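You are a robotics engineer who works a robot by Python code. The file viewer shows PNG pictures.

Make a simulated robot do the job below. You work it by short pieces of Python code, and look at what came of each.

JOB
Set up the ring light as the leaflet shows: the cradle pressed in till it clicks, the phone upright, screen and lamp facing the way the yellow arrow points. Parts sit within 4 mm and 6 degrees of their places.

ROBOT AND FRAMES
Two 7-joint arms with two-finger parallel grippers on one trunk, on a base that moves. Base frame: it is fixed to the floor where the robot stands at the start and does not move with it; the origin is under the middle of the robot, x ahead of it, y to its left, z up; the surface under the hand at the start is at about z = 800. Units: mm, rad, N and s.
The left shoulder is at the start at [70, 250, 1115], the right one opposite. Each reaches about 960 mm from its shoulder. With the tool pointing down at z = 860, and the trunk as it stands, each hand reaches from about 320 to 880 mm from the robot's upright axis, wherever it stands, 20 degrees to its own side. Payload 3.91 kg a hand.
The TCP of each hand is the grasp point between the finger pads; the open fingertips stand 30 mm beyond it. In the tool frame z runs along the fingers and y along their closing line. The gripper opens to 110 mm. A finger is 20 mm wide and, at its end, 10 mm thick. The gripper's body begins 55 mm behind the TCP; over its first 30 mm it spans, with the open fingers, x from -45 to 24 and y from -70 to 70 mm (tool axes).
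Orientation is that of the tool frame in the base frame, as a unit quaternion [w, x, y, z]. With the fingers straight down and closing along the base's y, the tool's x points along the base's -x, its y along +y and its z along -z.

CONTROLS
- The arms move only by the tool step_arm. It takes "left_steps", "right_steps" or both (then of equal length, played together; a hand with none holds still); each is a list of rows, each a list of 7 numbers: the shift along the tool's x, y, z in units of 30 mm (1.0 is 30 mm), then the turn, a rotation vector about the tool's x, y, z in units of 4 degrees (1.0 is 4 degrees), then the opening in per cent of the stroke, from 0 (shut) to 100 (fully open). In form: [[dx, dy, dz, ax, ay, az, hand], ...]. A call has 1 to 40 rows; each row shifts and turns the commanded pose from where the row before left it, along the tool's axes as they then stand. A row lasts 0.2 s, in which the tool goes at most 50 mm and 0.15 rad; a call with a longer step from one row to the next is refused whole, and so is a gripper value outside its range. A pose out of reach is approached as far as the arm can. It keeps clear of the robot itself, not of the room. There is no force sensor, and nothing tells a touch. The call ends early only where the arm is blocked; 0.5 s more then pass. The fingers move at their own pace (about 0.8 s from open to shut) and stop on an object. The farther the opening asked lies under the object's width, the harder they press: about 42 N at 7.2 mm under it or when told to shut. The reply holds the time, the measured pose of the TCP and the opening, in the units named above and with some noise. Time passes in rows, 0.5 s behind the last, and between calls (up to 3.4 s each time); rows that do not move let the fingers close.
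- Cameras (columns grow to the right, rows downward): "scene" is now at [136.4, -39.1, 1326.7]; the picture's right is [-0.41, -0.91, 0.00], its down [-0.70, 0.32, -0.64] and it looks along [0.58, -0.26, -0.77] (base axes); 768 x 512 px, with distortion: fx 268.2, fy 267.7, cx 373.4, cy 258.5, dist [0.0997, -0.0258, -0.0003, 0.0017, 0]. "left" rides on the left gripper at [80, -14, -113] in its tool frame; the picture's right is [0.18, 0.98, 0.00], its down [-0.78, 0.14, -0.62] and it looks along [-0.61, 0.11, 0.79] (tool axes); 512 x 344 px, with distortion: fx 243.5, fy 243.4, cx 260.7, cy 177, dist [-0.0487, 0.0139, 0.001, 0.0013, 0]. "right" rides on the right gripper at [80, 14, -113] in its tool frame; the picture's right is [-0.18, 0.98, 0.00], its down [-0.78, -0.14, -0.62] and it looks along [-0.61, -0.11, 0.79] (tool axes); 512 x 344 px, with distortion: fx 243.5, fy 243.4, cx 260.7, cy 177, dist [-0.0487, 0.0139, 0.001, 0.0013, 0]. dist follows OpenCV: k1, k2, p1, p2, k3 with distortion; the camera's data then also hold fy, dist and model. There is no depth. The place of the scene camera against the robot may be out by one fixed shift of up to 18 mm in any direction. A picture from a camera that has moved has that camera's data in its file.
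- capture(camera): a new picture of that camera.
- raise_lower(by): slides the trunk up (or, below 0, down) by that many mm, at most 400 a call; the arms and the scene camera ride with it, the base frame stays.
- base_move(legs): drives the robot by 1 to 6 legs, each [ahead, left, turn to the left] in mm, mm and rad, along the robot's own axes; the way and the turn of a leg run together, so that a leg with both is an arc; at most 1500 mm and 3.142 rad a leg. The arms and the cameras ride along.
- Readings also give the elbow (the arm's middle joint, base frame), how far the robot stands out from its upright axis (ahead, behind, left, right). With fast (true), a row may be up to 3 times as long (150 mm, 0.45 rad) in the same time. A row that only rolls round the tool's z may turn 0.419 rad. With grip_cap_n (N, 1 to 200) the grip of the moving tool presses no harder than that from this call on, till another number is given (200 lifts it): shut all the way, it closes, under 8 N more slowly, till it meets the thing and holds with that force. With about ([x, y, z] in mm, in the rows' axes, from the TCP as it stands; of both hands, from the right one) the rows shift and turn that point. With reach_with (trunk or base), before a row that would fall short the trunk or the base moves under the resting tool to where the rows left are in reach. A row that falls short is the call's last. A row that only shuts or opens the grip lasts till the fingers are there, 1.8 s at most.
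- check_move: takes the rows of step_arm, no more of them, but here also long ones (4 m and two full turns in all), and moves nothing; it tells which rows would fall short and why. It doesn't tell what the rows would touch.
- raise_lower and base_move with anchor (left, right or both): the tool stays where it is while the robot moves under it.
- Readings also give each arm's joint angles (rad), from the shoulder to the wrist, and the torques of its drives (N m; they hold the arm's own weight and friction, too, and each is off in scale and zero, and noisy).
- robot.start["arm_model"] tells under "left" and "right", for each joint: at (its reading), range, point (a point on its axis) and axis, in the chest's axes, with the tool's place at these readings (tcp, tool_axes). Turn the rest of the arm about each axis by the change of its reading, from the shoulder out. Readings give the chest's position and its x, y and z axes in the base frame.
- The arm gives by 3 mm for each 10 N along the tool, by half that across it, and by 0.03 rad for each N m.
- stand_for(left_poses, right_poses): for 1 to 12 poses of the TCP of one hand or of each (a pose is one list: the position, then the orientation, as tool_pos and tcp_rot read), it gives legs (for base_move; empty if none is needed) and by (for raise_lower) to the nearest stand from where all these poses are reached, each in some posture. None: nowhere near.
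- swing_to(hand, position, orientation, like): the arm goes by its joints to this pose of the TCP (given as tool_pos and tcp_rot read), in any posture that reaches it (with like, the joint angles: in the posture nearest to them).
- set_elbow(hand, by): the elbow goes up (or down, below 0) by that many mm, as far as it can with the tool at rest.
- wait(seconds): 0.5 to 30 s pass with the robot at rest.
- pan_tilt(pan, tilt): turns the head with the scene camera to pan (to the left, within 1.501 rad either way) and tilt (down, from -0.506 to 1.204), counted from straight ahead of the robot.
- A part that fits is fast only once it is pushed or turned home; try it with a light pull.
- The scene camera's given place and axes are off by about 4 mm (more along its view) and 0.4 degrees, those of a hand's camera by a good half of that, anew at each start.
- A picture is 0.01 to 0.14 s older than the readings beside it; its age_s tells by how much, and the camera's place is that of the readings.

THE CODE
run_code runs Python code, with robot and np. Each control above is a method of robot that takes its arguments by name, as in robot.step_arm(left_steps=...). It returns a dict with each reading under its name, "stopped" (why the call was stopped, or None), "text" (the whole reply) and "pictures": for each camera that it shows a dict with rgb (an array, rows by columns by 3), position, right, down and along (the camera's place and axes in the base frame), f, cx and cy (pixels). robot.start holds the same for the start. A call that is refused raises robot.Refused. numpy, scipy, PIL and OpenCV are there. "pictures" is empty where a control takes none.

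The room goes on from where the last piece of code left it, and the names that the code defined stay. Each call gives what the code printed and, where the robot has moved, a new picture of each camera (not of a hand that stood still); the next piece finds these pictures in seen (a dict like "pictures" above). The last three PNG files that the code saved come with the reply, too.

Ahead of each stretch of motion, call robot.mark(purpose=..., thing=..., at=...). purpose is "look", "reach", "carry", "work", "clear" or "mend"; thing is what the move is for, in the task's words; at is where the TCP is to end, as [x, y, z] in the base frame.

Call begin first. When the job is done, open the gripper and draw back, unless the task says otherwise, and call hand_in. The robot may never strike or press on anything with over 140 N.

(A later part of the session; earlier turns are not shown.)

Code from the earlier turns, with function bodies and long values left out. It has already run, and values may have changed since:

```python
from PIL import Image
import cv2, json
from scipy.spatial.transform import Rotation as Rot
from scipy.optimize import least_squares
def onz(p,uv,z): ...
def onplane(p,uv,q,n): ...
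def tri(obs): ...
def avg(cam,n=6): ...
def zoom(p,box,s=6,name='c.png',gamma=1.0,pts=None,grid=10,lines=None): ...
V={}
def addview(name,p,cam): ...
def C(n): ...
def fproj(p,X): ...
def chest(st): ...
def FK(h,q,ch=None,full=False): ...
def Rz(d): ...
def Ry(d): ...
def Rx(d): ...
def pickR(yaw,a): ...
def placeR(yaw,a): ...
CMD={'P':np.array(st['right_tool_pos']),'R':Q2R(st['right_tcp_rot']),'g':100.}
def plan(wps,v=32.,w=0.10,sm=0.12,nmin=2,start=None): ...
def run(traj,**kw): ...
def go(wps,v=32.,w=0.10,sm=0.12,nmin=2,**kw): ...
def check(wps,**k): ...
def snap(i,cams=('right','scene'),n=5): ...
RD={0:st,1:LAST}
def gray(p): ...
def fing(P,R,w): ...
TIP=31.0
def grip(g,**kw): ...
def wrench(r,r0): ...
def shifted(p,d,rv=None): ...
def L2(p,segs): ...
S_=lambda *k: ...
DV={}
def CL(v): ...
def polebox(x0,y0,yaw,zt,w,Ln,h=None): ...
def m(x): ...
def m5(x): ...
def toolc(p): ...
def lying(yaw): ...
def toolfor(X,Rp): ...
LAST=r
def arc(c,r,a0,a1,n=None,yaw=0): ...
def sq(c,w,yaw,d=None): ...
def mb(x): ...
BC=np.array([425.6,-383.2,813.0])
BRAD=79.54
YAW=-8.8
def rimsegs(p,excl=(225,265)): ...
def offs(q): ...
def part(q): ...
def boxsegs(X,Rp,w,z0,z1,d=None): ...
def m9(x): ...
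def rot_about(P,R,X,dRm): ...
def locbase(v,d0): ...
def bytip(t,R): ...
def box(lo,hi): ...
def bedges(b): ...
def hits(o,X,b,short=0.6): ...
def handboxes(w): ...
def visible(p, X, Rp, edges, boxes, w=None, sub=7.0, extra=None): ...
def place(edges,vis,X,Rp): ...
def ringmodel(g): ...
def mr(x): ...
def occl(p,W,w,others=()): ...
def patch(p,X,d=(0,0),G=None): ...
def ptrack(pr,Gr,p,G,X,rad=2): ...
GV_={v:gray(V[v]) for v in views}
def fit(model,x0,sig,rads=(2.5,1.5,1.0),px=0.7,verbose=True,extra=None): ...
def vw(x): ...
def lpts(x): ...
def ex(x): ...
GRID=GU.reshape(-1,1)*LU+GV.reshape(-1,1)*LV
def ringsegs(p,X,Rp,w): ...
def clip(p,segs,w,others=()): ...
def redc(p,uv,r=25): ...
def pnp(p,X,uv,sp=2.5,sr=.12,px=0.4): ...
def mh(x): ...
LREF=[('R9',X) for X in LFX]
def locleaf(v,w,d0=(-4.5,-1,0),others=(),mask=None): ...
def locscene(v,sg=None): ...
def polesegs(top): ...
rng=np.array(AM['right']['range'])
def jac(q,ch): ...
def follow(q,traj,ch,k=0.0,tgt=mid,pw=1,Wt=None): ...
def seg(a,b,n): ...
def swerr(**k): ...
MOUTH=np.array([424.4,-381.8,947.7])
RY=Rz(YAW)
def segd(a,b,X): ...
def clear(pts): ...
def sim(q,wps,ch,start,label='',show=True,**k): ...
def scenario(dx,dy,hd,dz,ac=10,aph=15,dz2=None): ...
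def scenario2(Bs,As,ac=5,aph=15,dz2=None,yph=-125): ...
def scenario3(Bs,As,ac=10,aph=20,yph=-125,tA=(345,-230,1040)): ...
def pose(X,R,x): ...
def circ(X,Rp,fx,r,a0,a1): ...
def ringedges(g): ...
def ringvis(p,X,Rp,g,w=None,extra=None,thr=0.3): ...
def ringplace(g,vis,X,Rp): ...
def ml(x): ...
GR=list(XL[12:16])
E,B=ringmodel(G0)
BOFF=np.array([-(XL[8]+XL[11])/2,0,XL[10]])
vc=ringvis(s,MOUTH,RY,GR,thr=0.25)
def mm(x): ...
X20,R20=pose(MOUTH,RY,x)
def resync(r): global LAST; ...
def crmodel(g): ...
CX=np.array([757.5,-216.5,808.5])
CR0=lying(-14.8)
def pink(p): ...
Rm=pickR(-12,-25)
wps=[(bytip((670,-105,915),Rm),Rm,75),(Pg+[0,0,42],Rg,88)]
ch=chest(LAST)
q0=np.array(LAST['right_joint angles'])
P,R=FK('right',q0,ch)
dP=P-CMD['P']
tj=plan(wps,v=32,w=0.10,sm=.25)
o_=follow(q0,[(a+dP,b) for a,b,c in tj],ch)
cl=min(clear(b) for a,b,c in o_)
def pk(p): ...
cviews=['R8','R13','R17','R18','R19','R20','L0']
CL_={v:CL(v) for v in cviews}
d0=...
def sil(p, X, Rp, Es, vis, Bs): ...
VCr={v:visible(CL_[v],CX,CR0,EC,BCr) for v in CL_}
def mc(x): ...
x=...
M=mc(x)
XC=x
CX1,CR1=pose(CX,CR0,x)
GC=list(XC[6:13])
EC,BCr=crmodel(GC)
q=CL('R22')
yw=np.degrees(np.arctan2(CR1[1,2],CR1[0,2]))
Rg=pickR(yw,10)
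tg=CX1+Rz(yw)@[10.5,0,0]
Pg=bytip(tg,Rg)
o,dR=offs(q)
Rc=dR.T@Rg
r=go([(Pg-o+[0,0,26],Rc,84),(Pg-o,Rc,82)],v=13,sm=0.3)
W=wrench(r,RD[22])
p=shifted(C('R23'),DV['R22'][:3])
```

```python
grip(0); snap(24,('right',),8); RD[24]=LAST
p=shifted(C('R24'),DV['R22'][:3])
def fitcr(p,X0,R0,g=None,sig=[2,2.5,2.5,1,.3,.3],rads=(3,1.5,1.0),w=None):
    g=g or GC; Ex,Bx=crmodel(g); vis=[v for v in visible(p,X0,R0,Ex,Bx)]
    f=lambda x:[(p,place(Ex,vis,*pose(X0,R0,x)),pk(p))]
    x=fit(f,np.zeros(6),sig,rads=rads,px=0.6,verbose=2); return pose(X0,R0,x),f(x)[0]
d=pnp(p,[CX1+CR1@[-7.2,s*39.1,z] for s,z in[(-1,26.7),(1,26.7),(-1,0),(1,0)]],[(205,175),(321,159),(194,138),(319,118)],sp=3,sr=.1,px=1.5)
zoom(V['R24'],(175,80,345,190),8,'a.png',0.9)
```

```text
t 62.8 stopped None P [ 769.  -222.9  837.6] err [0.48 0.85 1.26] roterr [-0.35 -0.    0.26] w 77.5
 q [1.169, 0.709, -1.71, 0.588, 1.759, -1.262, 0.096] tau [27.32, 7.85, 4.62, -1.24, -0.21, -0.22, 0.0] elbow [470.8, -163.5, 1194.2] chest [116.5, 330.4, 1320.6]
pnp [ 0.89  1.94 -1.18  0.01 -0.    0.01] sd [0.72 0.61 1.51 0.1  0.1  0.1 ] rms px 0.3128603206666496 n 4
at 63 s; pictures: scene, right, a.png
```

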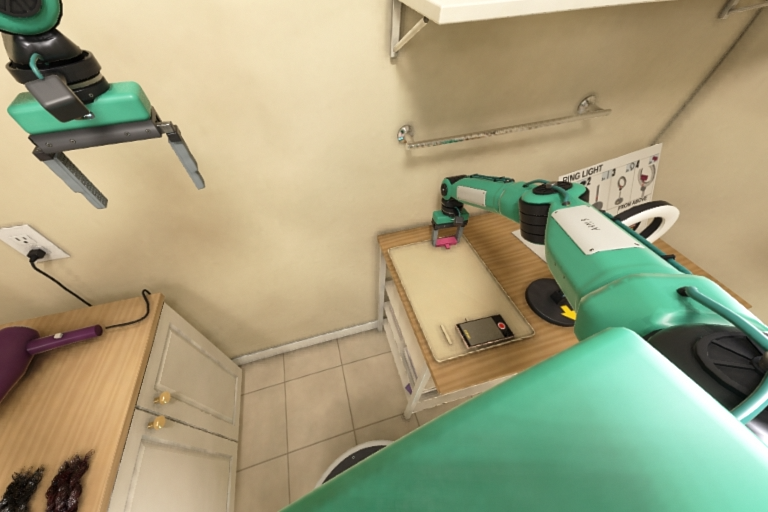

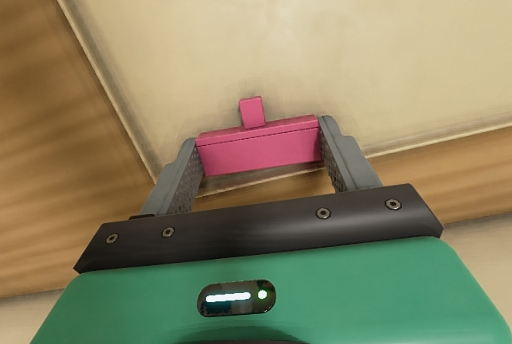

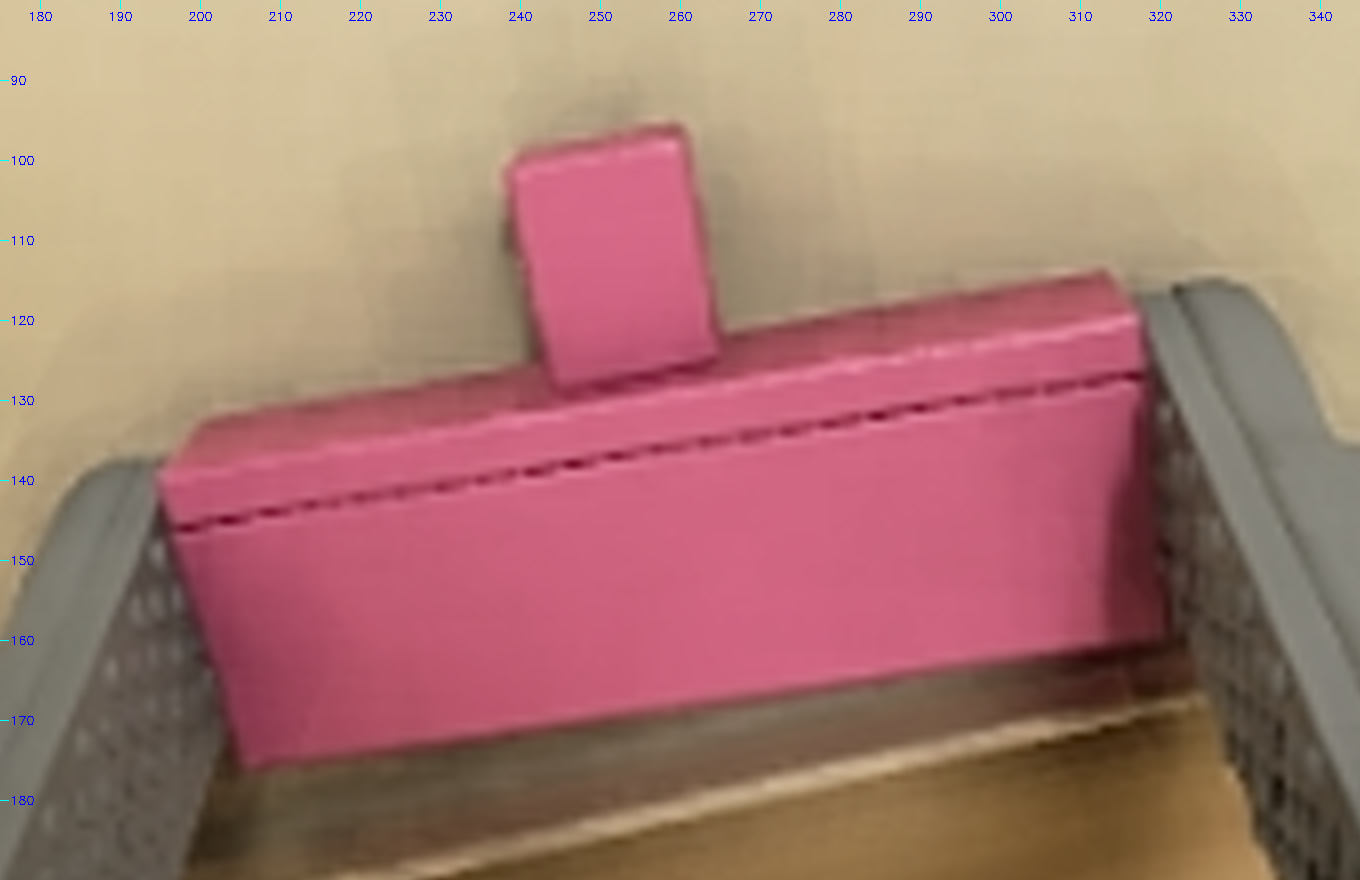

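```python
def pkc(p):
    a=p['rgb'].astype(float); return (a[...,0]-a[...,1])+0.5*(a[...,2]-a[...,1])
p=shifted(C('R24'),DV['R22'][:3]+d[:3])
def crsegs(X,Rp,g):
    W,T,H,pw,pt,pl,px=g; f=lambda a,b,c:X+Rp@[a,b,c]
    return [(f(-T/2,-W/2,1),f(-T/2,-W/2,H)),(f(-T/2,W/2,1),f(-T/2,W/2,H)),(f(-T/2,-W/2,H),f(-T/2,W/2,H)),(f(T/2,-W/2,0),f(T/2,-10,0)),(f(T/2,10,0),f(T/2,W/2,0)),
            (f(-pt/2,-pw/2,-pl),f(-pt/2,-pw/2,-4)),(f(-pt/2,pw/2,-pl),f(-pt/2,pw/2,-4)),(f(pt/2,-pw/2,-pl),f(pt/2,pw/2,-pl))]
for nm,img in [('chroma',pkc(p)),('green',pk(p))]:
    def mm(x):
        g=[77.6,GC[1],x[6],x[7],GC[4],x[8],0]; return [(p,crsegs(*pose(CX1,CR1,x),g),img)]
    x=fit(mm,[0,0,0,0,0,0,26.5,14,18],[2,2,2,1,.2,.3,1,1,1],rads=(2,1.2,1.0),px=0.5,verbose=2)
    X,Rp=pose(CX1,CR1,x); P,R=toolc(p); print(nm,R.T@(X-P),np.degrees(Rot.from_matrix(R.T@Rp).as_euler('xyz')))
    if nm=='chroma': xc=x; zoom(p,(175,80,345,190),8,'a.png',0.9,lines=L2(*mm(x)[0][:2]))
X,Rp=pose(CX1,CR1,xc)
print((onplane(p,[(194.8,139.0),(317.6,119.2),(205.2,176.3),(321.3,159.7),(196.5,146),(318,127)],X+Rp@[-7.2,0,0],Rp[:,0])-X)@Rp)
```

```text
x [-0.1  -0.35  0.83  0.03 -0.06 -0.49 26.7  13.82 17.73] 
sd [0.2  0.04 0.07 0.09 0.21 0.25 0.07 0.11 0.09]
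  res [-0.06, -0.07, -0.0, -0.04, 0.04, 0.09, 0.08, -0.0]
chroma [10.61 -0.28 29.63] [ 177.1   -80.1  -176.95]
x [-3.67  0.02 -0.23 -0.16  0.    0.13 25.74 14.45 17.52] 
sd [0.22 0.05 0.07 0.1  0.2  0.23 0.08 0.14 0.09]
  res [0.04, 0.08, 0.01, -0.02, 0.02, -0.05, -0.03, -0.01]
green [12.26  0.09 26.29] [-179.53  -80.17  179.43]
[[ -7.2  -38.3   -0.36]
 [ -7.2   38.72  -0.29]
 [ -7.2  -39.1   26.65]
 [ -7.2   39.41  26.87]
 [ -7.2  -38.59   4.38]
 [ -7.2   38.65   4.58]]
at 63 s; pictures: a.png
```

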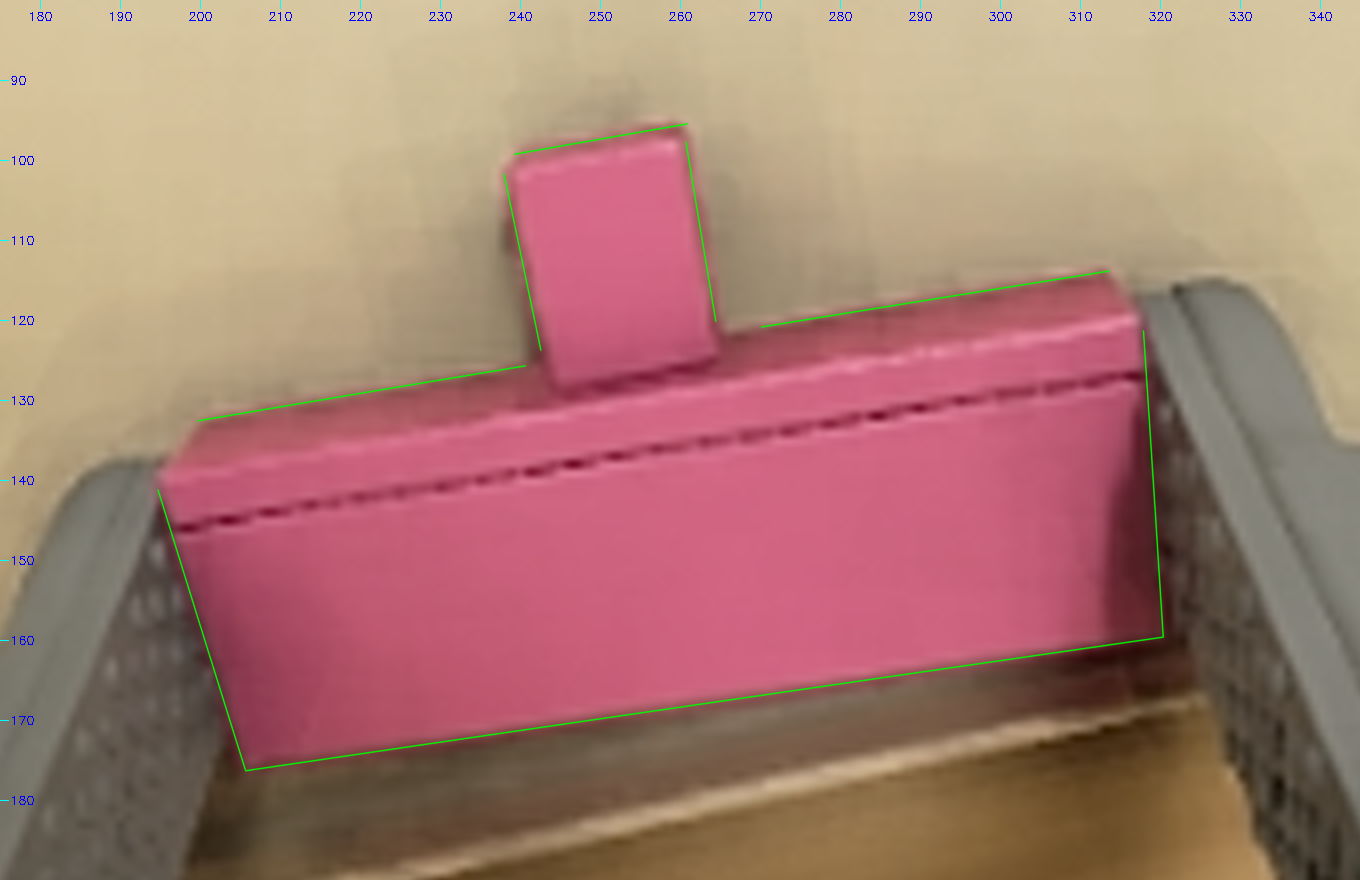

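```python
GC=[77.6,14.3,26.7,13.9,7.8,17.8,0]; EC,BCr=crmodel(GC)
P,R=toolc(p); HP=R.T@(X-P); HR=R.T@Rp
BLK=np.array([391.2,-377.5,998.1])
def scen4(As,tA=(340,-220,1045),ta=45,aph=25,show=True):
    ch=chest(LAST); q=np.array(LAST['right_joint angles']); P,R=FK('right',q,ch); s={'P':P,'R':R,'g':0}
    Rm2=placeR(YAW,ta); chA=(ch[0]+[As[0]-110,As[1]-330,0],ch[1]); tB=np.array(tA)+ch[0]-chA[0]
    q,s=sim(q,[(P+[-4,2,45],R),(bytip(tB,Rm2),Rm2)],ch,s,'fold',sm=.25)
    ch=chA; P,R=FK('right',q,ch); s={'P':P,'R':R,'g':0}
    Pp,Rp=toolfor(BLK,RY); P1,R1=toolfor(BLK+RY@[-22,30,42],RY@Ry(10))
    q,s=sim(q,[(P1,R1),(Pp+[0,0,24],Rp),(Pp,Rp)],ch,s,'place cr',sm=.25)
    tp=Pp+TIP*Rp[:,2]
    Rg=pickR(82,aph-5.5); tg=np.array([432,-125,811.]); Rm=Rz(15)@pickR(0,-50)
    q,s=sim(q,[(bytip(tp+RY@[-45,0,5],Rp),Rp),(bytip((350,-230,980),Rm),Rm),(bytip(tg+[0,0,50],Rg),Rg),(bytip(tg,Rg),Rg)],ch,s,'to phone',sm=.25)
    Rp=placeR(YAW,aph); tp=BLK+RY@[2,0,65]
    q,s=sim(q,[(s['P']+[0,0,50],Rg),(bytip((350,-230,1070),Rm),Rm),(bytip(tp+RY@[-8,0,35],Rp),Rp),(bytip(tp,Rp),Rp)],ch,s,'place ph',sm=.25)
    q,s=sim(q,[(bytip(tp+RY@[-60,0,0],Rp),Rp)],ch,s,'leave')
for As in [(-160,130),(-160,80),(-190,100)]: print(As); scen4(As)
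```

```text
(-160, 130)
  fold      n 14 clear   48 margin 0.09 (j4) err 0 [ 1.35  1.37 -1.78  2.43  0.4  -1.18  1.52] [ 276. -306. 1296.]
  place cr  n 9 clear  151 margin 0.09 (j4) err 0 [ 1.12  1.48 -1.95  2.01 -0.83 -0.92  2.33] [ -42. -515. 1291.]
  to phone  n 28 clear   87 margin 0.28 (j4) err 0 [ 1.43  0.45 -2.2   1.41  1.4  -1.18 -0.35] [ 274. -279. 1259.]
  place ph  n 26 clear   93 margin 0.17 (j4) err 0 [ 1.63  1.63 -2.13  2.16 -0.11 -0.67  1.7 ] [ -95. -518. 1310.]
  leave     n 3 clear  180 margin 0.22 (j4) err 0 [ 1.6   1.78 -2.16  2.29 -0.19 -0.68  1.68] [-154. -513. 1308.]
(-160, 80)
  fold      n 15 clear   48 margin 0.06 (j4) err 0 [ 1.35  1.22 -1.79  2.45  0.39 -1.33  1.62] [ 334. -286. 1283.]
  place cr  n 9 clear  151 margin 0.07 (j4) err 0 [ 1.09  1.41 -1.92  2.09 -0.76 -1.04  2.22] [ -18. -560. 1277.]
  to phone  n 28 clear   80 margin 0.22 (j4) err 0 [ 1.47  0.33 -2.27  1.38  1.48 -1.16 -0.29] [ 292. -283. 1268.]
  place ph  n 26 clear   87 margin 0.11 (j4) err 0 [ 1.56  1.54 -2.09  2.24 -0.12 -0.83  1.75] [ -60. -567. 1311.]
  leave     n 3 clear  180 margin 0.14 (j4) err 0 [ 1.52  1.67 -2.13  2.38 -0.22 -0.87  1.75] [-110. -567. 1312.]
(-190, 100)
  fold      n 14 clear   48 margin 0.15 (j4) err 0 [ 1.38  1.24 -1.77  2.37  0.43 -1.24  1.56] [ 327. -290. 1288.]
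  place cr  n 9 clear  151 margin 0.15 (j4) err 0 [ 1.09  1.39 -1.87  2.   -0.74 -0.95  2.24] [ -41. -538. 1275.]
  to phone  n 28 clear   89 margin 0.28 (j3) err 0 [ 1.47  0.32 -2.29  1.27  1.54 -1.13 -0.4 ] [ 263. -260. 1268.]
  place ph  n 26 clear   98 margin 0.21 (j4) err 0 [ 1.59  1.51 -2.09  2.14 -0.08 -0.76  1.73] [ -76. -546. 1312.]
  leave     n 3 clear  180 margin 0.23 (j4) err 0 [ 1.56  1.64 -2.12  2.29 -0.16 -0.8   1.73] [-127. -548. 1311.]
at 63 s; pictures: none, as the robot has not moved
```

```python
Rm2=placeR(YAW,45); tA=np.array([340,-220,1045.]); tB=tA+[270,200,0]
wps=[(CMD['P']+[-4,2,45],CMD['R']),(bytip(tB,Rm2),Rm2)]
check(wps,sm=.25)
robot.mark(purpose='carry',thing='cradle',at=toolfor(BLK,RY)[0].tolist())
r=go(wps,v=30,w=0.10,sm=.25)
snap(25,('right',)); RD[25]=LAST
if r['stopped'] is None and abs(r['right_width']-77.5)<1:
    r=robot.base_move(legs=[[-270,-200,0]]); resync(r); print(r['robot x, y, heading'],r['stands out'])
    snap(26,n=8); RD[26]=LAST
    zoom(V['R26'],(0,0,256,220),5,'a.png',0.6)
```

```text
every row is in reach
t 66.9 stopped None P [ 587.7  -14.6 1065.7] err [-0.64  2.05 -1.22] roterr [0.01 0.1  0.11] w 77.5
 q [1.375, 1.37, -1.801, 2.436, 0.401, -1.19, 1.531] tau [11.29, 4.77, 7.24, 2.69, -0.9, 0.04, 0.02] elbow [279.0, -305.7, 1295.7] chest [114.8, 331.1, 1320.6]
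t 69.7 stopped None P [ 317.2 -212.5 1067.4] err [0. 0. 0.] roterr [0. 0. 0.] w 77.5
 q [1.375, 1.37, -1.801, 2.436, 0.401, -1.189, 1.529] tau [11.81, 3.95, 7.56, 2.56, -0.77, -0.09, -0.01] elbow [7.6, -501.2, 1299.3] chest [-155.4, 134.8, 1320.1]
[-163.9, 134.6, 0.002] [636.0, 290.0, 516.0, 712.0]
at 70 s; pictures: scene, right, left, a.png
```

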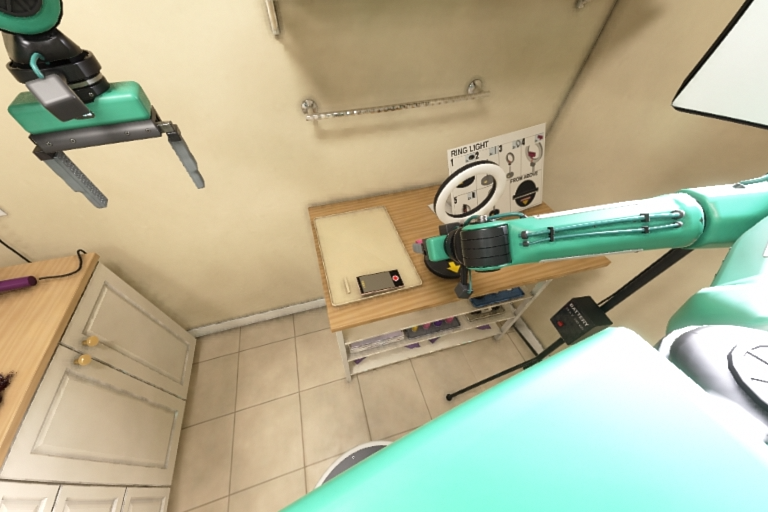

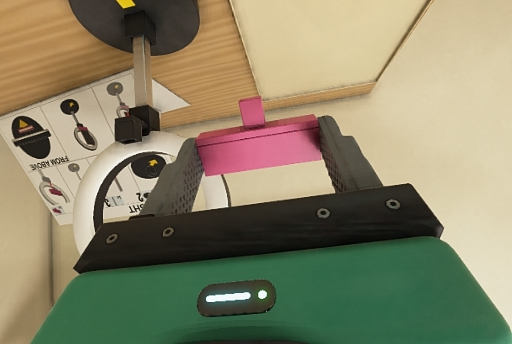

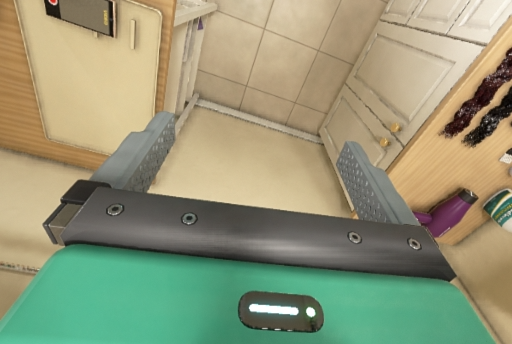

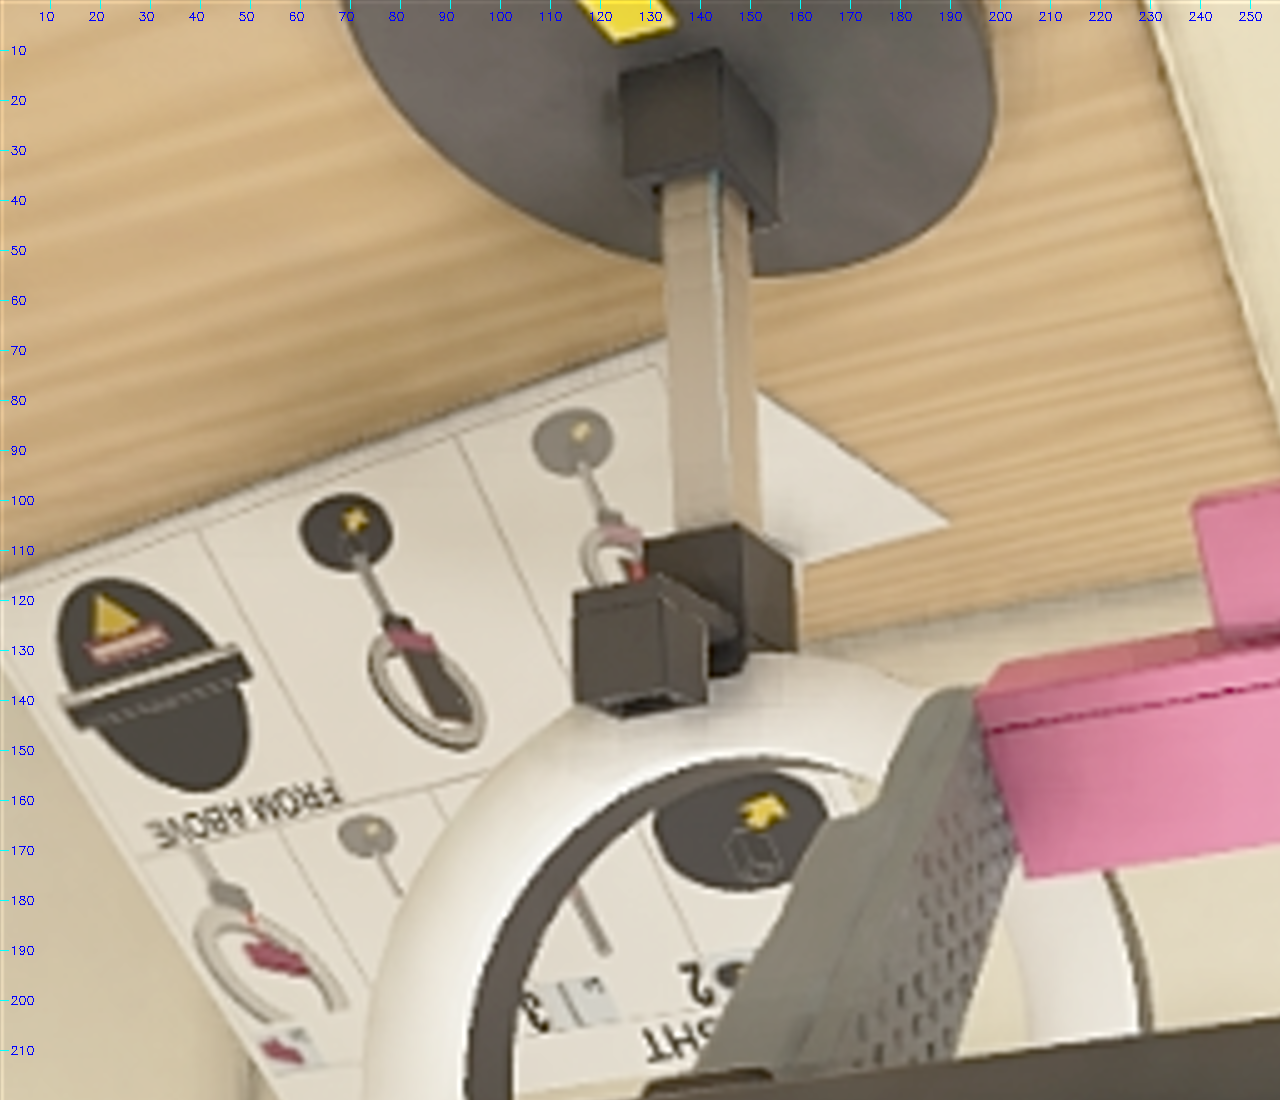

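```python
print('softbox',tri([(C('S26'),(672,105)),(C('S20'),(743,183))]))
s=C('S26'); print('foot',onz(s,[(449,397)],10),'rays',[onplane(s,u,(0,-850,0),(0,1,0)).round() for u in[(690,250),(600,305),(540,357),(768,125),(752,0)]])
SOL=[(MOUTH,RY,[box((-45,-16,-130),(16,16,55))])]
def ringocc(X,Rp):
    a=np.radians(np.arange(0,360,12)); return (X,Rp,[box((-14,85*np.cos(t)-17,129+85*np.sin(t)-17),(14,85*np.cos(t)+17,129+85*np.sin(t)+17)) for t in a])
def held(p):
    X,Rp=part(p); return (X,Rp,[box(b[0]-2,b[1]+2) for b in HB])
HB=BCr
p=C('R26'); print(fproj(p,[BC+[0,0,34],MOUTH+RY@[-42,10.8,50.3]]))
q=locleaf('R26',77.5,(-3,0,0),others=SOL+[ringocc(MOUTH,RY)])
sg=clip(q,arc(BC,BRAD,-110,-50)+arc(BC,BRAD,-20,45)+S_('arrIL','arrBL','arrBR'),77.5)
zoom(q,(50,0,240,220),5,'a.png',0.6,lines=L2(q,sg+ringsegs(q,X20,R20,77.5)))
```

```text
softbox (array([ 216.21, -505.13, 1344.54]), [[0.4, -0.2], [-0.6, 0.2]])
foot [ 142.25 -388.2    10.  ] rays [array([  96., -850.,  970.]), array([ 119., -850.,  648.]), array([ 102., -850.,  166.]), array([ 185., -850., 1255.]), array([ 352., -850., 1423.])]
[[138.01  37.29]
 [129.42 135.3 ]]
pnp [-1.82 -0.68 -1.4  -0.06  0.06  0.1 ] sd [1.53 1.06 1.55 0.11 0.12 0.1 ] rms px 0.0632398113129239 n 21
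pnp [-1.95 -0.67 -1.38 -0.07  0.06  0.11] sd [1.56 1.07 1.55 0.11 0.12 0.1 ] rms px 0.06497060422006364 n 21
DV [-4.95 -0.67 -1.38 -0.07  0.06  0.11]
at 70 s; pictures: a.png
```

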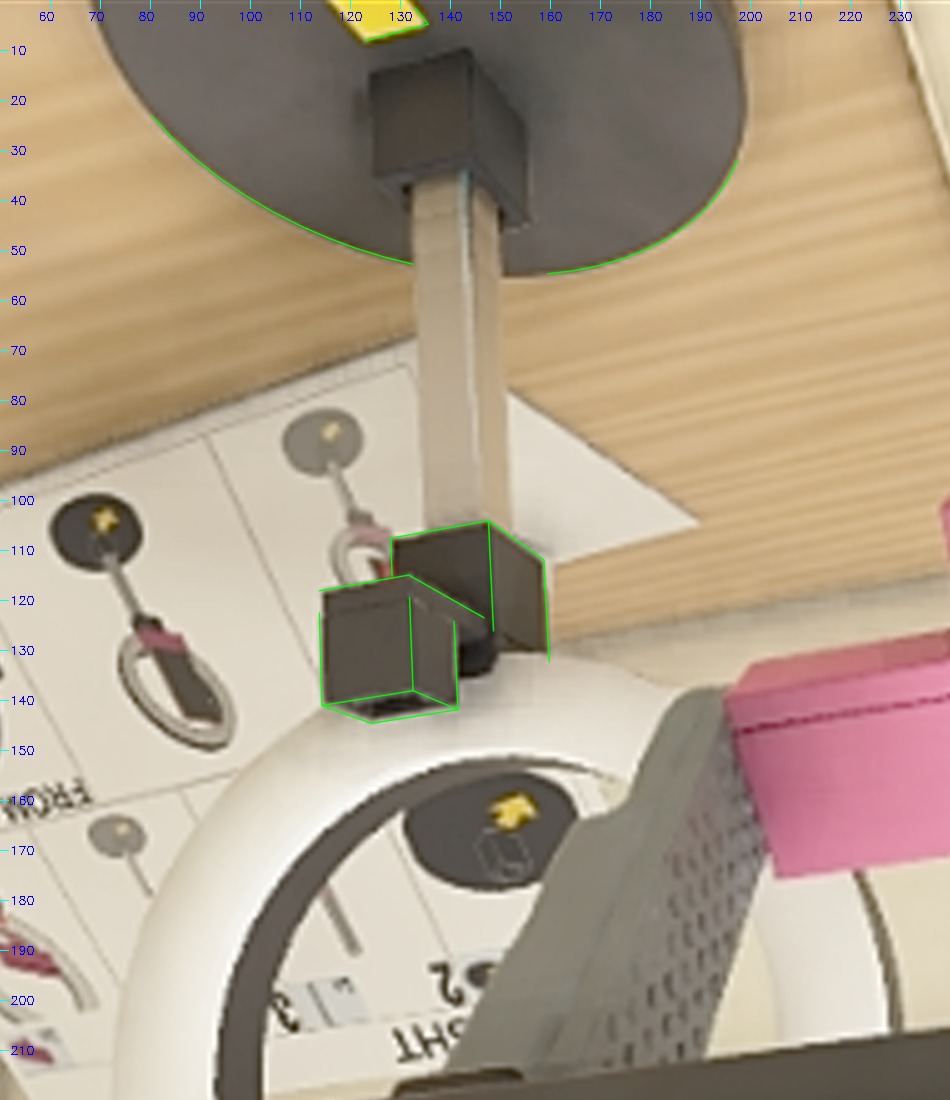

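```python
vs=['S0','S7','S8','S9','S12','S13','S14','S17','S18','S19','S20','S21']
ims=[]
for v in vs:
    a=V[v]['rgb'][0:400,568:768].copy(); cv2.putText(a,v,(5,20),0,0.6,(255,0,0),2); ims.append(a)
Image.fromarray(np.vstack([np.hstack(ims[:6]),np.hstack(ims[6:])])).save('a.png')
zoom(V['S26'],(420,0,768,430),3,'b.png',0.8,grid=20)
print('switch',tri([(C('S26'),(561,323)),(C('R7'),(1,63))]))
for v in vs: print(v,V[v]['position'],V[v]['along'],fproj(C(v),[216.2,-505.1,1344.5]))
```

```text
switch (array([ 114.87, -646.25,  677.08]), [[0.1, -0.1], [0.3, -0.0]])
S0 [ 136.4  -39.1 1326.7] [ 0.58 -0.26 -0.77] [[520.89 181.42]]
S7 [ 139.1  -35.9 1528.6] [ 0.58 -0.27 -0.77] [[748.83 182.33]]
S8 [ 136.9  -41.  1529.4] [ 0.58 -0.26 -0.77] [[744.7  181.86]]
S9 [ 136.3  -38.3 1529.9] [ 0.58 -0.26 -0.77] [[744.15 182.14]]
S12 [ 133.   -36.6 1530.6] [ 0.59 -0.27 -0.77] [[740.39 181.47]]
S13 [ 136.8  -42.5 1529.7] [ 0.58 -0.26 -0.77] [[744.01 182.03]]
S14 [ 138.1  -36.9 1530. ] [ 0.58 -0.27 -0.77] [[746.2  182.98]]
S17 [ 136.9  -42.3 1529. ] [ 0.58 -0.26 -0.77] [[744.82 181.52]]
S18 [ 138.2  -36.9 1529.3] [ 0.58 -0.26 -0.77] [[747.07 182.5 ]]
S19 [ 134.1  -37.  1530.9] [ 0.59 -0.27 -0.77] [[741.23 182.11]]
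S20 [ 136.   -38.1 1531.5] [ 0.58 -0.26 -0.77] [[742.4  183.28]]
S21 [ 246.2  291.2 1531.5] [ 0.58 -0.26 -0.77] [[890.82 182.41]]
at 70 s; pictures: a.png, b.png
```

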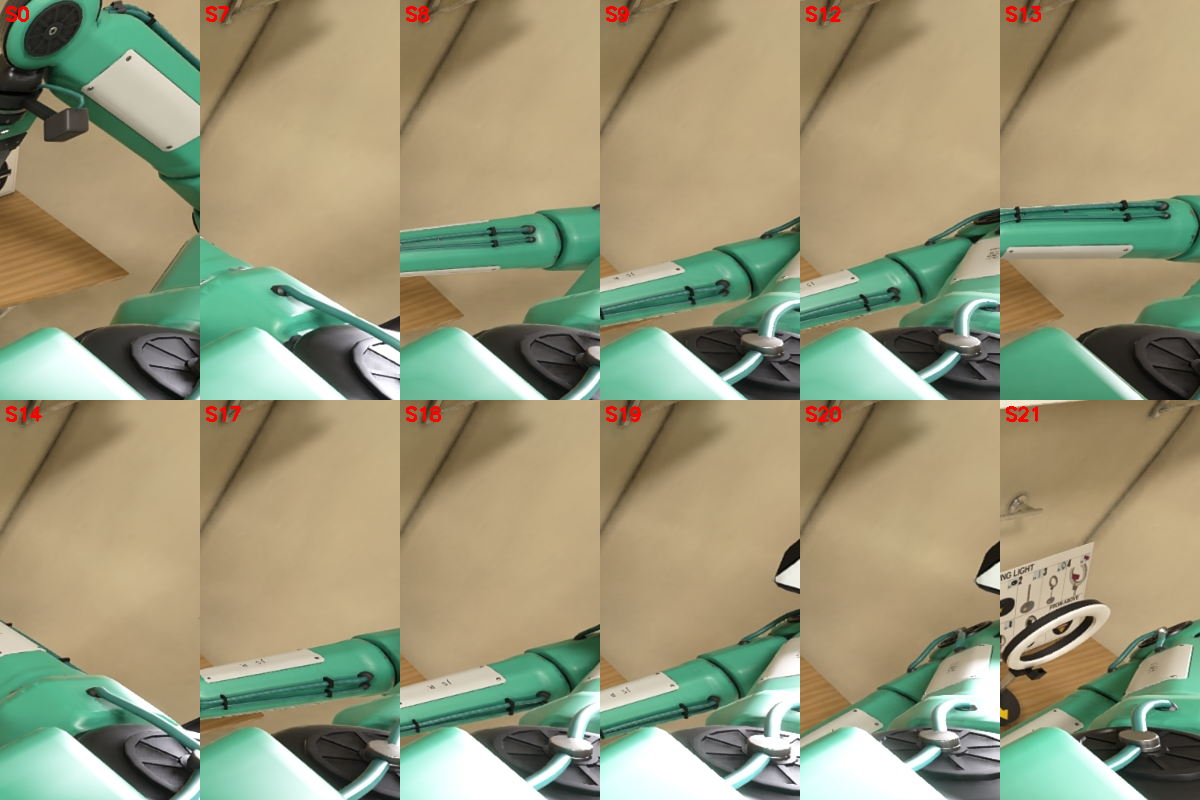

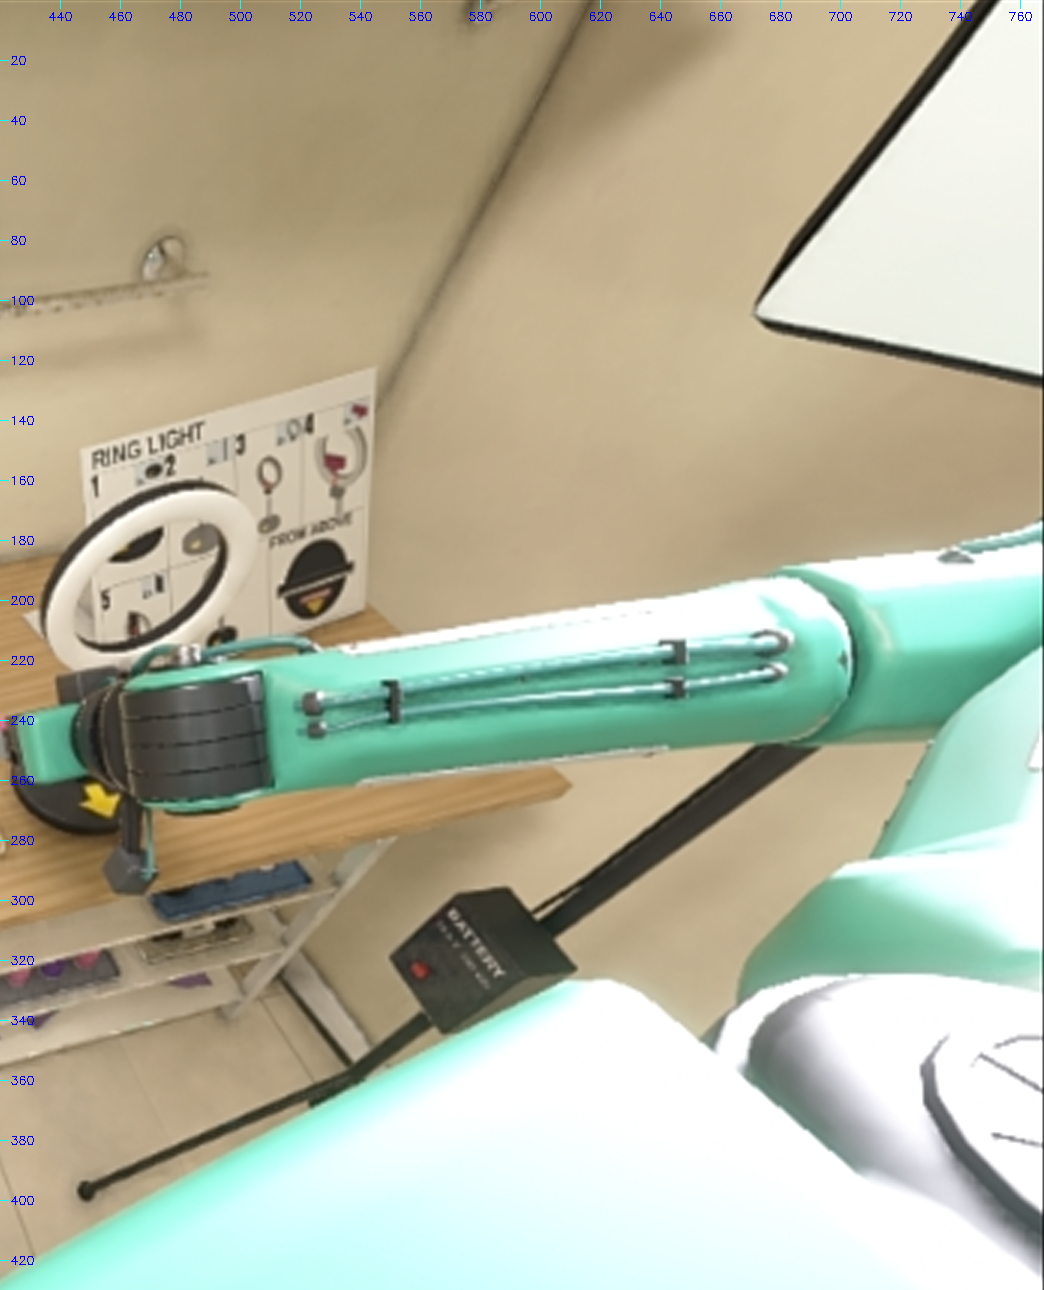

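```python
robot.mark(purpose='look',thing='studio lamp by the right elbow',at=CMD['P'].tolist())
r=robot.pan_tilt(pan=-1.35,tilt=0.35); LAST=r
addview('SL',avg('scene'),'scene'); print(V['SL']['position'],r['right_joint torques'])
```

```text
[ -80.1   24.8 1585.8] [11.66, 4.09, 7.5, 2.96, -0.86, -0.02, 0.01]
at 71 s; pictures: scene
```

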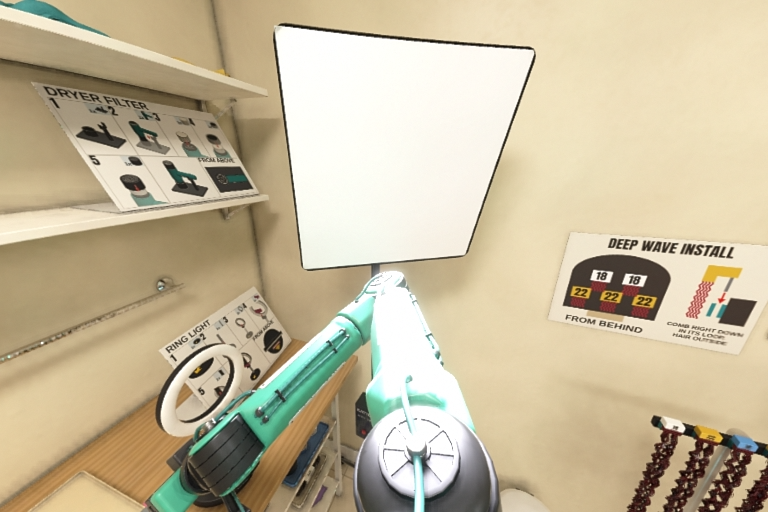

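```python
sl=C('SL'); X,e=tri([(C('S26'),(672,105)),(C('S20'),(743,183)),(sl,(302,269))]); print(X,e)
def sb(x):
    c=x[:3]; R=Rz(x[3])@Rx(x[4]); return [c+R@[a*x[5]/2,0,b*x[6]/2] for a,b in[(1,-1),(-1,-1),(-1,1),(1,1)]]
f=lambda x:np.r_[(fproj(sl,sb(x))-[(301.5,270),(467,256),(536,47),(275,24)]).ravel(),(sb(x)[0]-X)/3]
s_=least_squares(f,[0,-520,1550,0,0,420,420]); print(s_.x,np.round(sb(s_.x)),s_.fun)
for d in (-600,-650,-700,-753): print(d,onplane(sl,(376,268),(0,d,0),(0,1,0)))
zoom(sl,(330,235,450,330),9,'a.png',1.5)
print([ (i,RD[i]['right_elbow']) for i in (8,9,12,13,17,18,19,20,26)])
```

```text
[ 214.34 -495.95 1348.34] [[-0.4, -1.3], [-0.2, 0.4], [0.6, 0.4]]
[  -0.18 -545.44 1552.13   26.63  -14.09  423.81  422.83] [[ 212. -496. 1347.]
 [-167. -686. 1347.]
 [-213. -594. 1757.]
 [ 166. -404. 1757.]] [ 2.07 -0.13  0.13 -0.46 -0.16  0.84 -1.42 -0.51 -0.67 -0.17 -0.42]
-600 [  62.24 -600.   1324.12]
-650 [  73.1  -650.   1302.96]
-700 [  83.97 -700.   1281.79]
-753 [  95.49 -753.   1259.36]
[(8, [123.7, -644.5, 1290.7]), (9, [122.5, -647.3, 1270.8]), (12, [142.8, -636.8, 1248.5]), (13, [108.0, -651.1, 1304.8]), (17, [96.2, -649.0, 1292.6]), (18, [115.8, -647.0, 1275.3]), (19, [136.2, -641.2, 1258.3]), (20, [143.5, -631.1, 1221.4]), (26, [7.6, -501.2, 1299.3])]
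at 71 s; pictures: a.png
```

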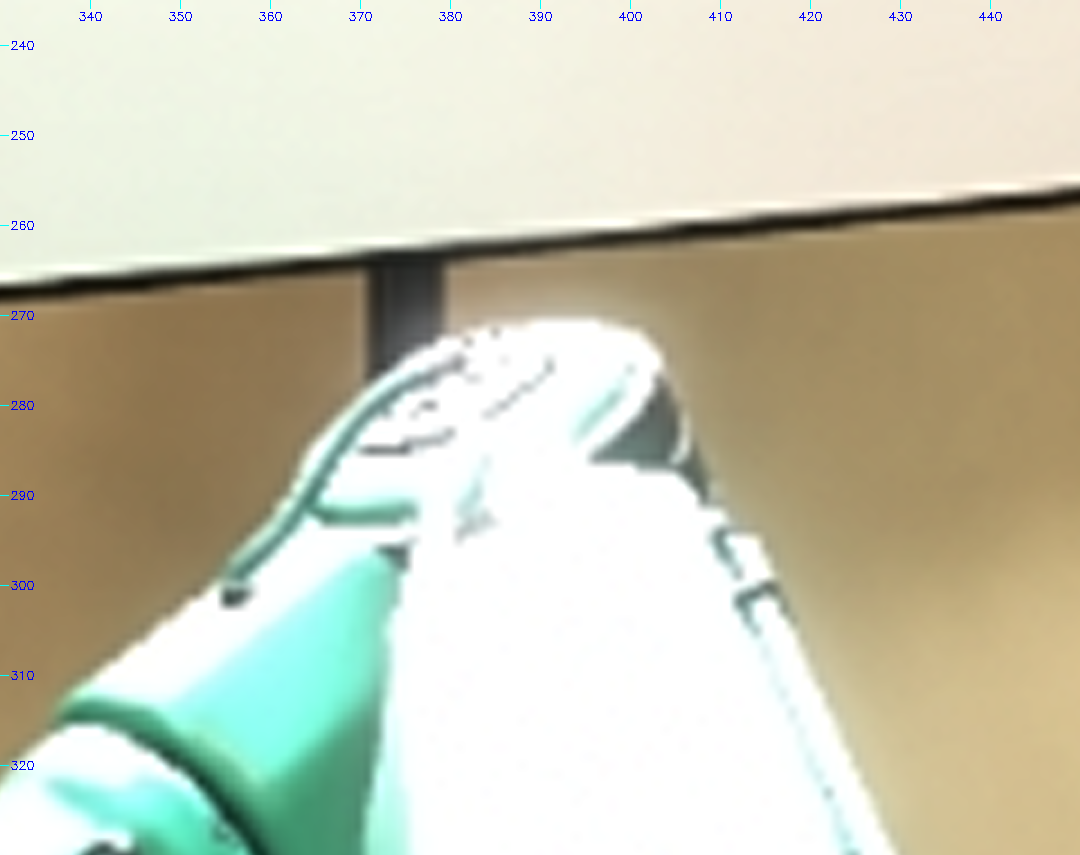

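```python
SB=np.array(sb(s_.x)); SBP=np.array([SB[0]+(SB[1]-SB[0])*a+(SB[3]-SB[0])*b for a in np.linspace(0,1,22) for b in (0,.05,.1,.2)]+[[92,-753,z] for z in range(1000,1400,25)])
def clear2(pts): return min(segd(pts[1],pts[3],SBP)-65,segd(pts[3],pts[3]+1e-3,SBP)-80,segd(pts[3],pts[5],SBP)-50)
def sim(q,wps,ch,start,label='',show=True,**k):
    tj=plan(wps,start=start,**k); o=follow(q,tj,ch)
    Q=np.array([a for a,b,c in o]); m=np.minimum(Q-rng[:,0],rng[:,1]-Q)
    if show: print('  %-9s n %d clear %4.0f lamp %4.0f margin %.2f (j%d) err %.0f'%(label,len(tj),min(clear(b) for a,b,c in o),min(clear2(b) for a,b,c in o),m.min(),m.min(0).argmin()+1,max(c for a,b,c in o)),Q[-1],o[-1][1][3].round())
    return Q[-1],{'P':tj[-1][0],'R':tj[-1][1],'g':0}
def scen5(dz,aph=25):
    ch=chest(LAST); ch=(ch[0]+[0,0,dz],ch[1]); q=np.array(LAST['right_joint angles']); P,R=FK('right',q,ch); s={'P':P,'R':R,'g':0}; Rm=Rz(15)@pickR(0,-50)
    Pp,Rp=toolfor(BLK,RY); P1,R1=toolfor(BLK+RY@[-22,30,42],RY@Ry(10))
    q,s=sim(q,[(P1,R1),(Pp+[0,0,24],Rp),(Pp,Rp)],ch,s,'place cr',sm=.25)
    tp=Pp+TIP*Rp[:,2]
    Rg=pickR(82,aph-5.5); tg=np.array([432,-125,811.])
    q,s=sim(q,[(bytip(tp+RY@[-45,0,5],Rp),Rp),(bytip((350,-230,980),Rm),Rm),(bytip(tg+[0,0,50],Rg),Rg),(bytip(tg,Rg),Rg)],ch,s,'to phone',sm=.25)
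    Rp=placeR(YAW,aph); tp=BLK+RY@[2,0,65]
    q,s=sim(q,[(s['P']+[0,0,50],Rg),(bytip((350,-230,1070),Rm),Rm),(bytip(tp+RY@[-8,0,35],Rp),Rp),(bytip(tp,Rp),Rp)],ch,s,'place ph',sm=.25)
    q,s=sim(q,[(bytip(tp+RY@[-60,0,0],Rp),Rp)],ch,s,'leave')
for dz in (0,-50,-80): print(dz); scen5(dz)
```

```text
0
  place cr  n 9 clear  151 lamp   23 margin 0.09 (j4) err 0 [ 1.15  1.49 -1.97  2.   -0.84 -0.91  2.34] [ -44. -510. 1292.]
  to phone  n 28 clear   88 lamp    9 margin 0.29 (j4) err 0 [ 1.44  0.46 -2.22  1.4   1.41 -1.17 -0.36] [ 272. -275. 1261.]
  place ph  n 26 clear   95 lamp   -0 margin 0.18 (j4) err 0 [ 1.67  1.64 -2.17  2.15 -0.1  -0.66  1.68] [ -99. -513. 1309.]
  leave     n 3 clear  180 lamp   57 margin 0.23 (j4) err 0 [ 1.64  1.79 -2.19  2.28 -0.17 -0.67  1.66] [-159. -507. 1304.]
-50
  place cr  n 9 clear  151 lamp   53 margin 0.08 (j4) err 0 [ 1.28  1.57 -1.97  2.1  -0.73 -0.83  2.22] [ -75. -513. 1258.]
  to phone  n 28 clear   79 lamp   51 margin 0.21 (j4) err 0 [ 1.4   0.56 -1.99  1.5   1.31 -1.37 -0.38] [ 253. -311. 1204.]
  place ph  n 26 clear   80 lamp   37 margin 0.14 (j4) err 0 [ 1.55  1.69 -1.9   2.2   0.13 -0.66  1.48] [-118. -513. 1265.]
  leave     n 3 clear  180 lamp   83 margin 0.17 (j4) err 0 [ 1.53  1.84 -1.93  2.34  0.06 -0.67  1.49] [-176. -504. 1268.]
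-80
  place cr  n 10 clear  151 lamp   76 margin 0.08 (j4) err 0 [ 1.36  1.62 -1.97  2.14 -0.64 -0.78  2.13] [ -93. -514. 1234.]
  to phone  n 28 clear   75 lamp   78 margin 0.18 (j4) err 0 [ 1.39  0.6  -1.88  1.55  1.27 -1.47 -0.39] [ 244. -325. 1172.]
  place ph  n 26 clear   75 lamp   65 margin 0.13 (j4) err 0 [ 1.49  1.71 -1.76  2.22  0.27 -0.68  1.38] [-126. -512. 1240.]
  leave     n 3 clear  180 lamp  100 margin 0.15 (j4) err 0 [ 1.47  1.86 -1.78  2.37  0.21 -0.67  1.4 ] [-184. -502. 1246.]
at 71 s; pictures: none, as the robot has not moved
```

```python
q=CL('R26'); q20=CL('R20')
vis20=visible(q20,MOUTH,RY,E,B,66); vis26=visible(q,MOUTH,RY,E,B,77.5); vc26=ringvis(q,MOUTH,RY,GR,77.5,thr=0.25); s20=CL('S20')
sg26=clip(q,arc(BC,BRAD,-110,-50)+arc(BC,BRAD,-20,45)+S_('arrIL','arrBL','arrBR'),77.5)
def leafobs(v,w,others):
    p=CL(v); G=gray(p); Xs=[];us=[]
    for rv,X in LREF:
        if occl(p,X+GRID[::4],w,others).any(): continue
        uv,e=ptrack(CL(rv),GV_[rv],p,G,X,1)
        if e<0.3: Xs.append(X);us.append(uv)
    return np.array(Xs),np.array(us)
lo26=leafobs('R26',77.5,SOL+[ringocc(MOUTH,RY)])
def mm(x):
    X,Rp=pose(MOUTH,RY,x); a=shifted(q,x[6:9],x[9:12]); b=shifted(q20,x[12:15]); 
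    return [(a,sg26+place(E,vis26,X,Rp)),(b,place(E,vis20,X,Rp)),(s20,ringplace(GR,vc,X,Rp)),(a,ringplace(GR,vc26,X,Rp))]
x=fit(mm,np.zeros(15),[2,1,1,2,1,1.5]+[1.5]*3+[.12]*3+[.4]*3,rads=(1.8,1.2,1.0),px=0.6,extra=lambda x:((fproj(shifted(q,x[6:9],x[9:12]),lo26[0])-lo26[1])/0.2).ravel())
XR,RR=pose(MOUTH,RY,x); BLK=XR+RR@BOFF; print(XR,BLK,x[3:6]); DV['R26']+=x[6:12]; q=CL('R26')
zoom(q,(100,95,175,160),16,'a.png',0.5,grid=5,lines=L2(q,place(E,vis26,XR,RR)+sq(BLK,16,YAW,10.5)))
zoom(q,(100,95,175,160),16,'b.png',0.5,grid=5)
o,dR=offs(q); print(o)
```

```text
x [ 0.66 -0.94  0.14  0.82  0.06 -0.89 -1.29  0.59  1.87  0.09  0.07  0.06  1.91 -0.72  0.35] 
sd [0.51 0.4  0.4  0.13 0.14 0.11 0.54 0.39 0.69 0.04 0.06 0.04 0.78 0.49 0.4 ]
extra rms 0.34317747884192035
[ 424.91 -382.83  947.84] [ 391.53 -377.86  998.17] [ 0.82  0.06 -0.89]
[-5.32  0.82 -0.53]
at 71 s; pictures: a.png, b.png
```

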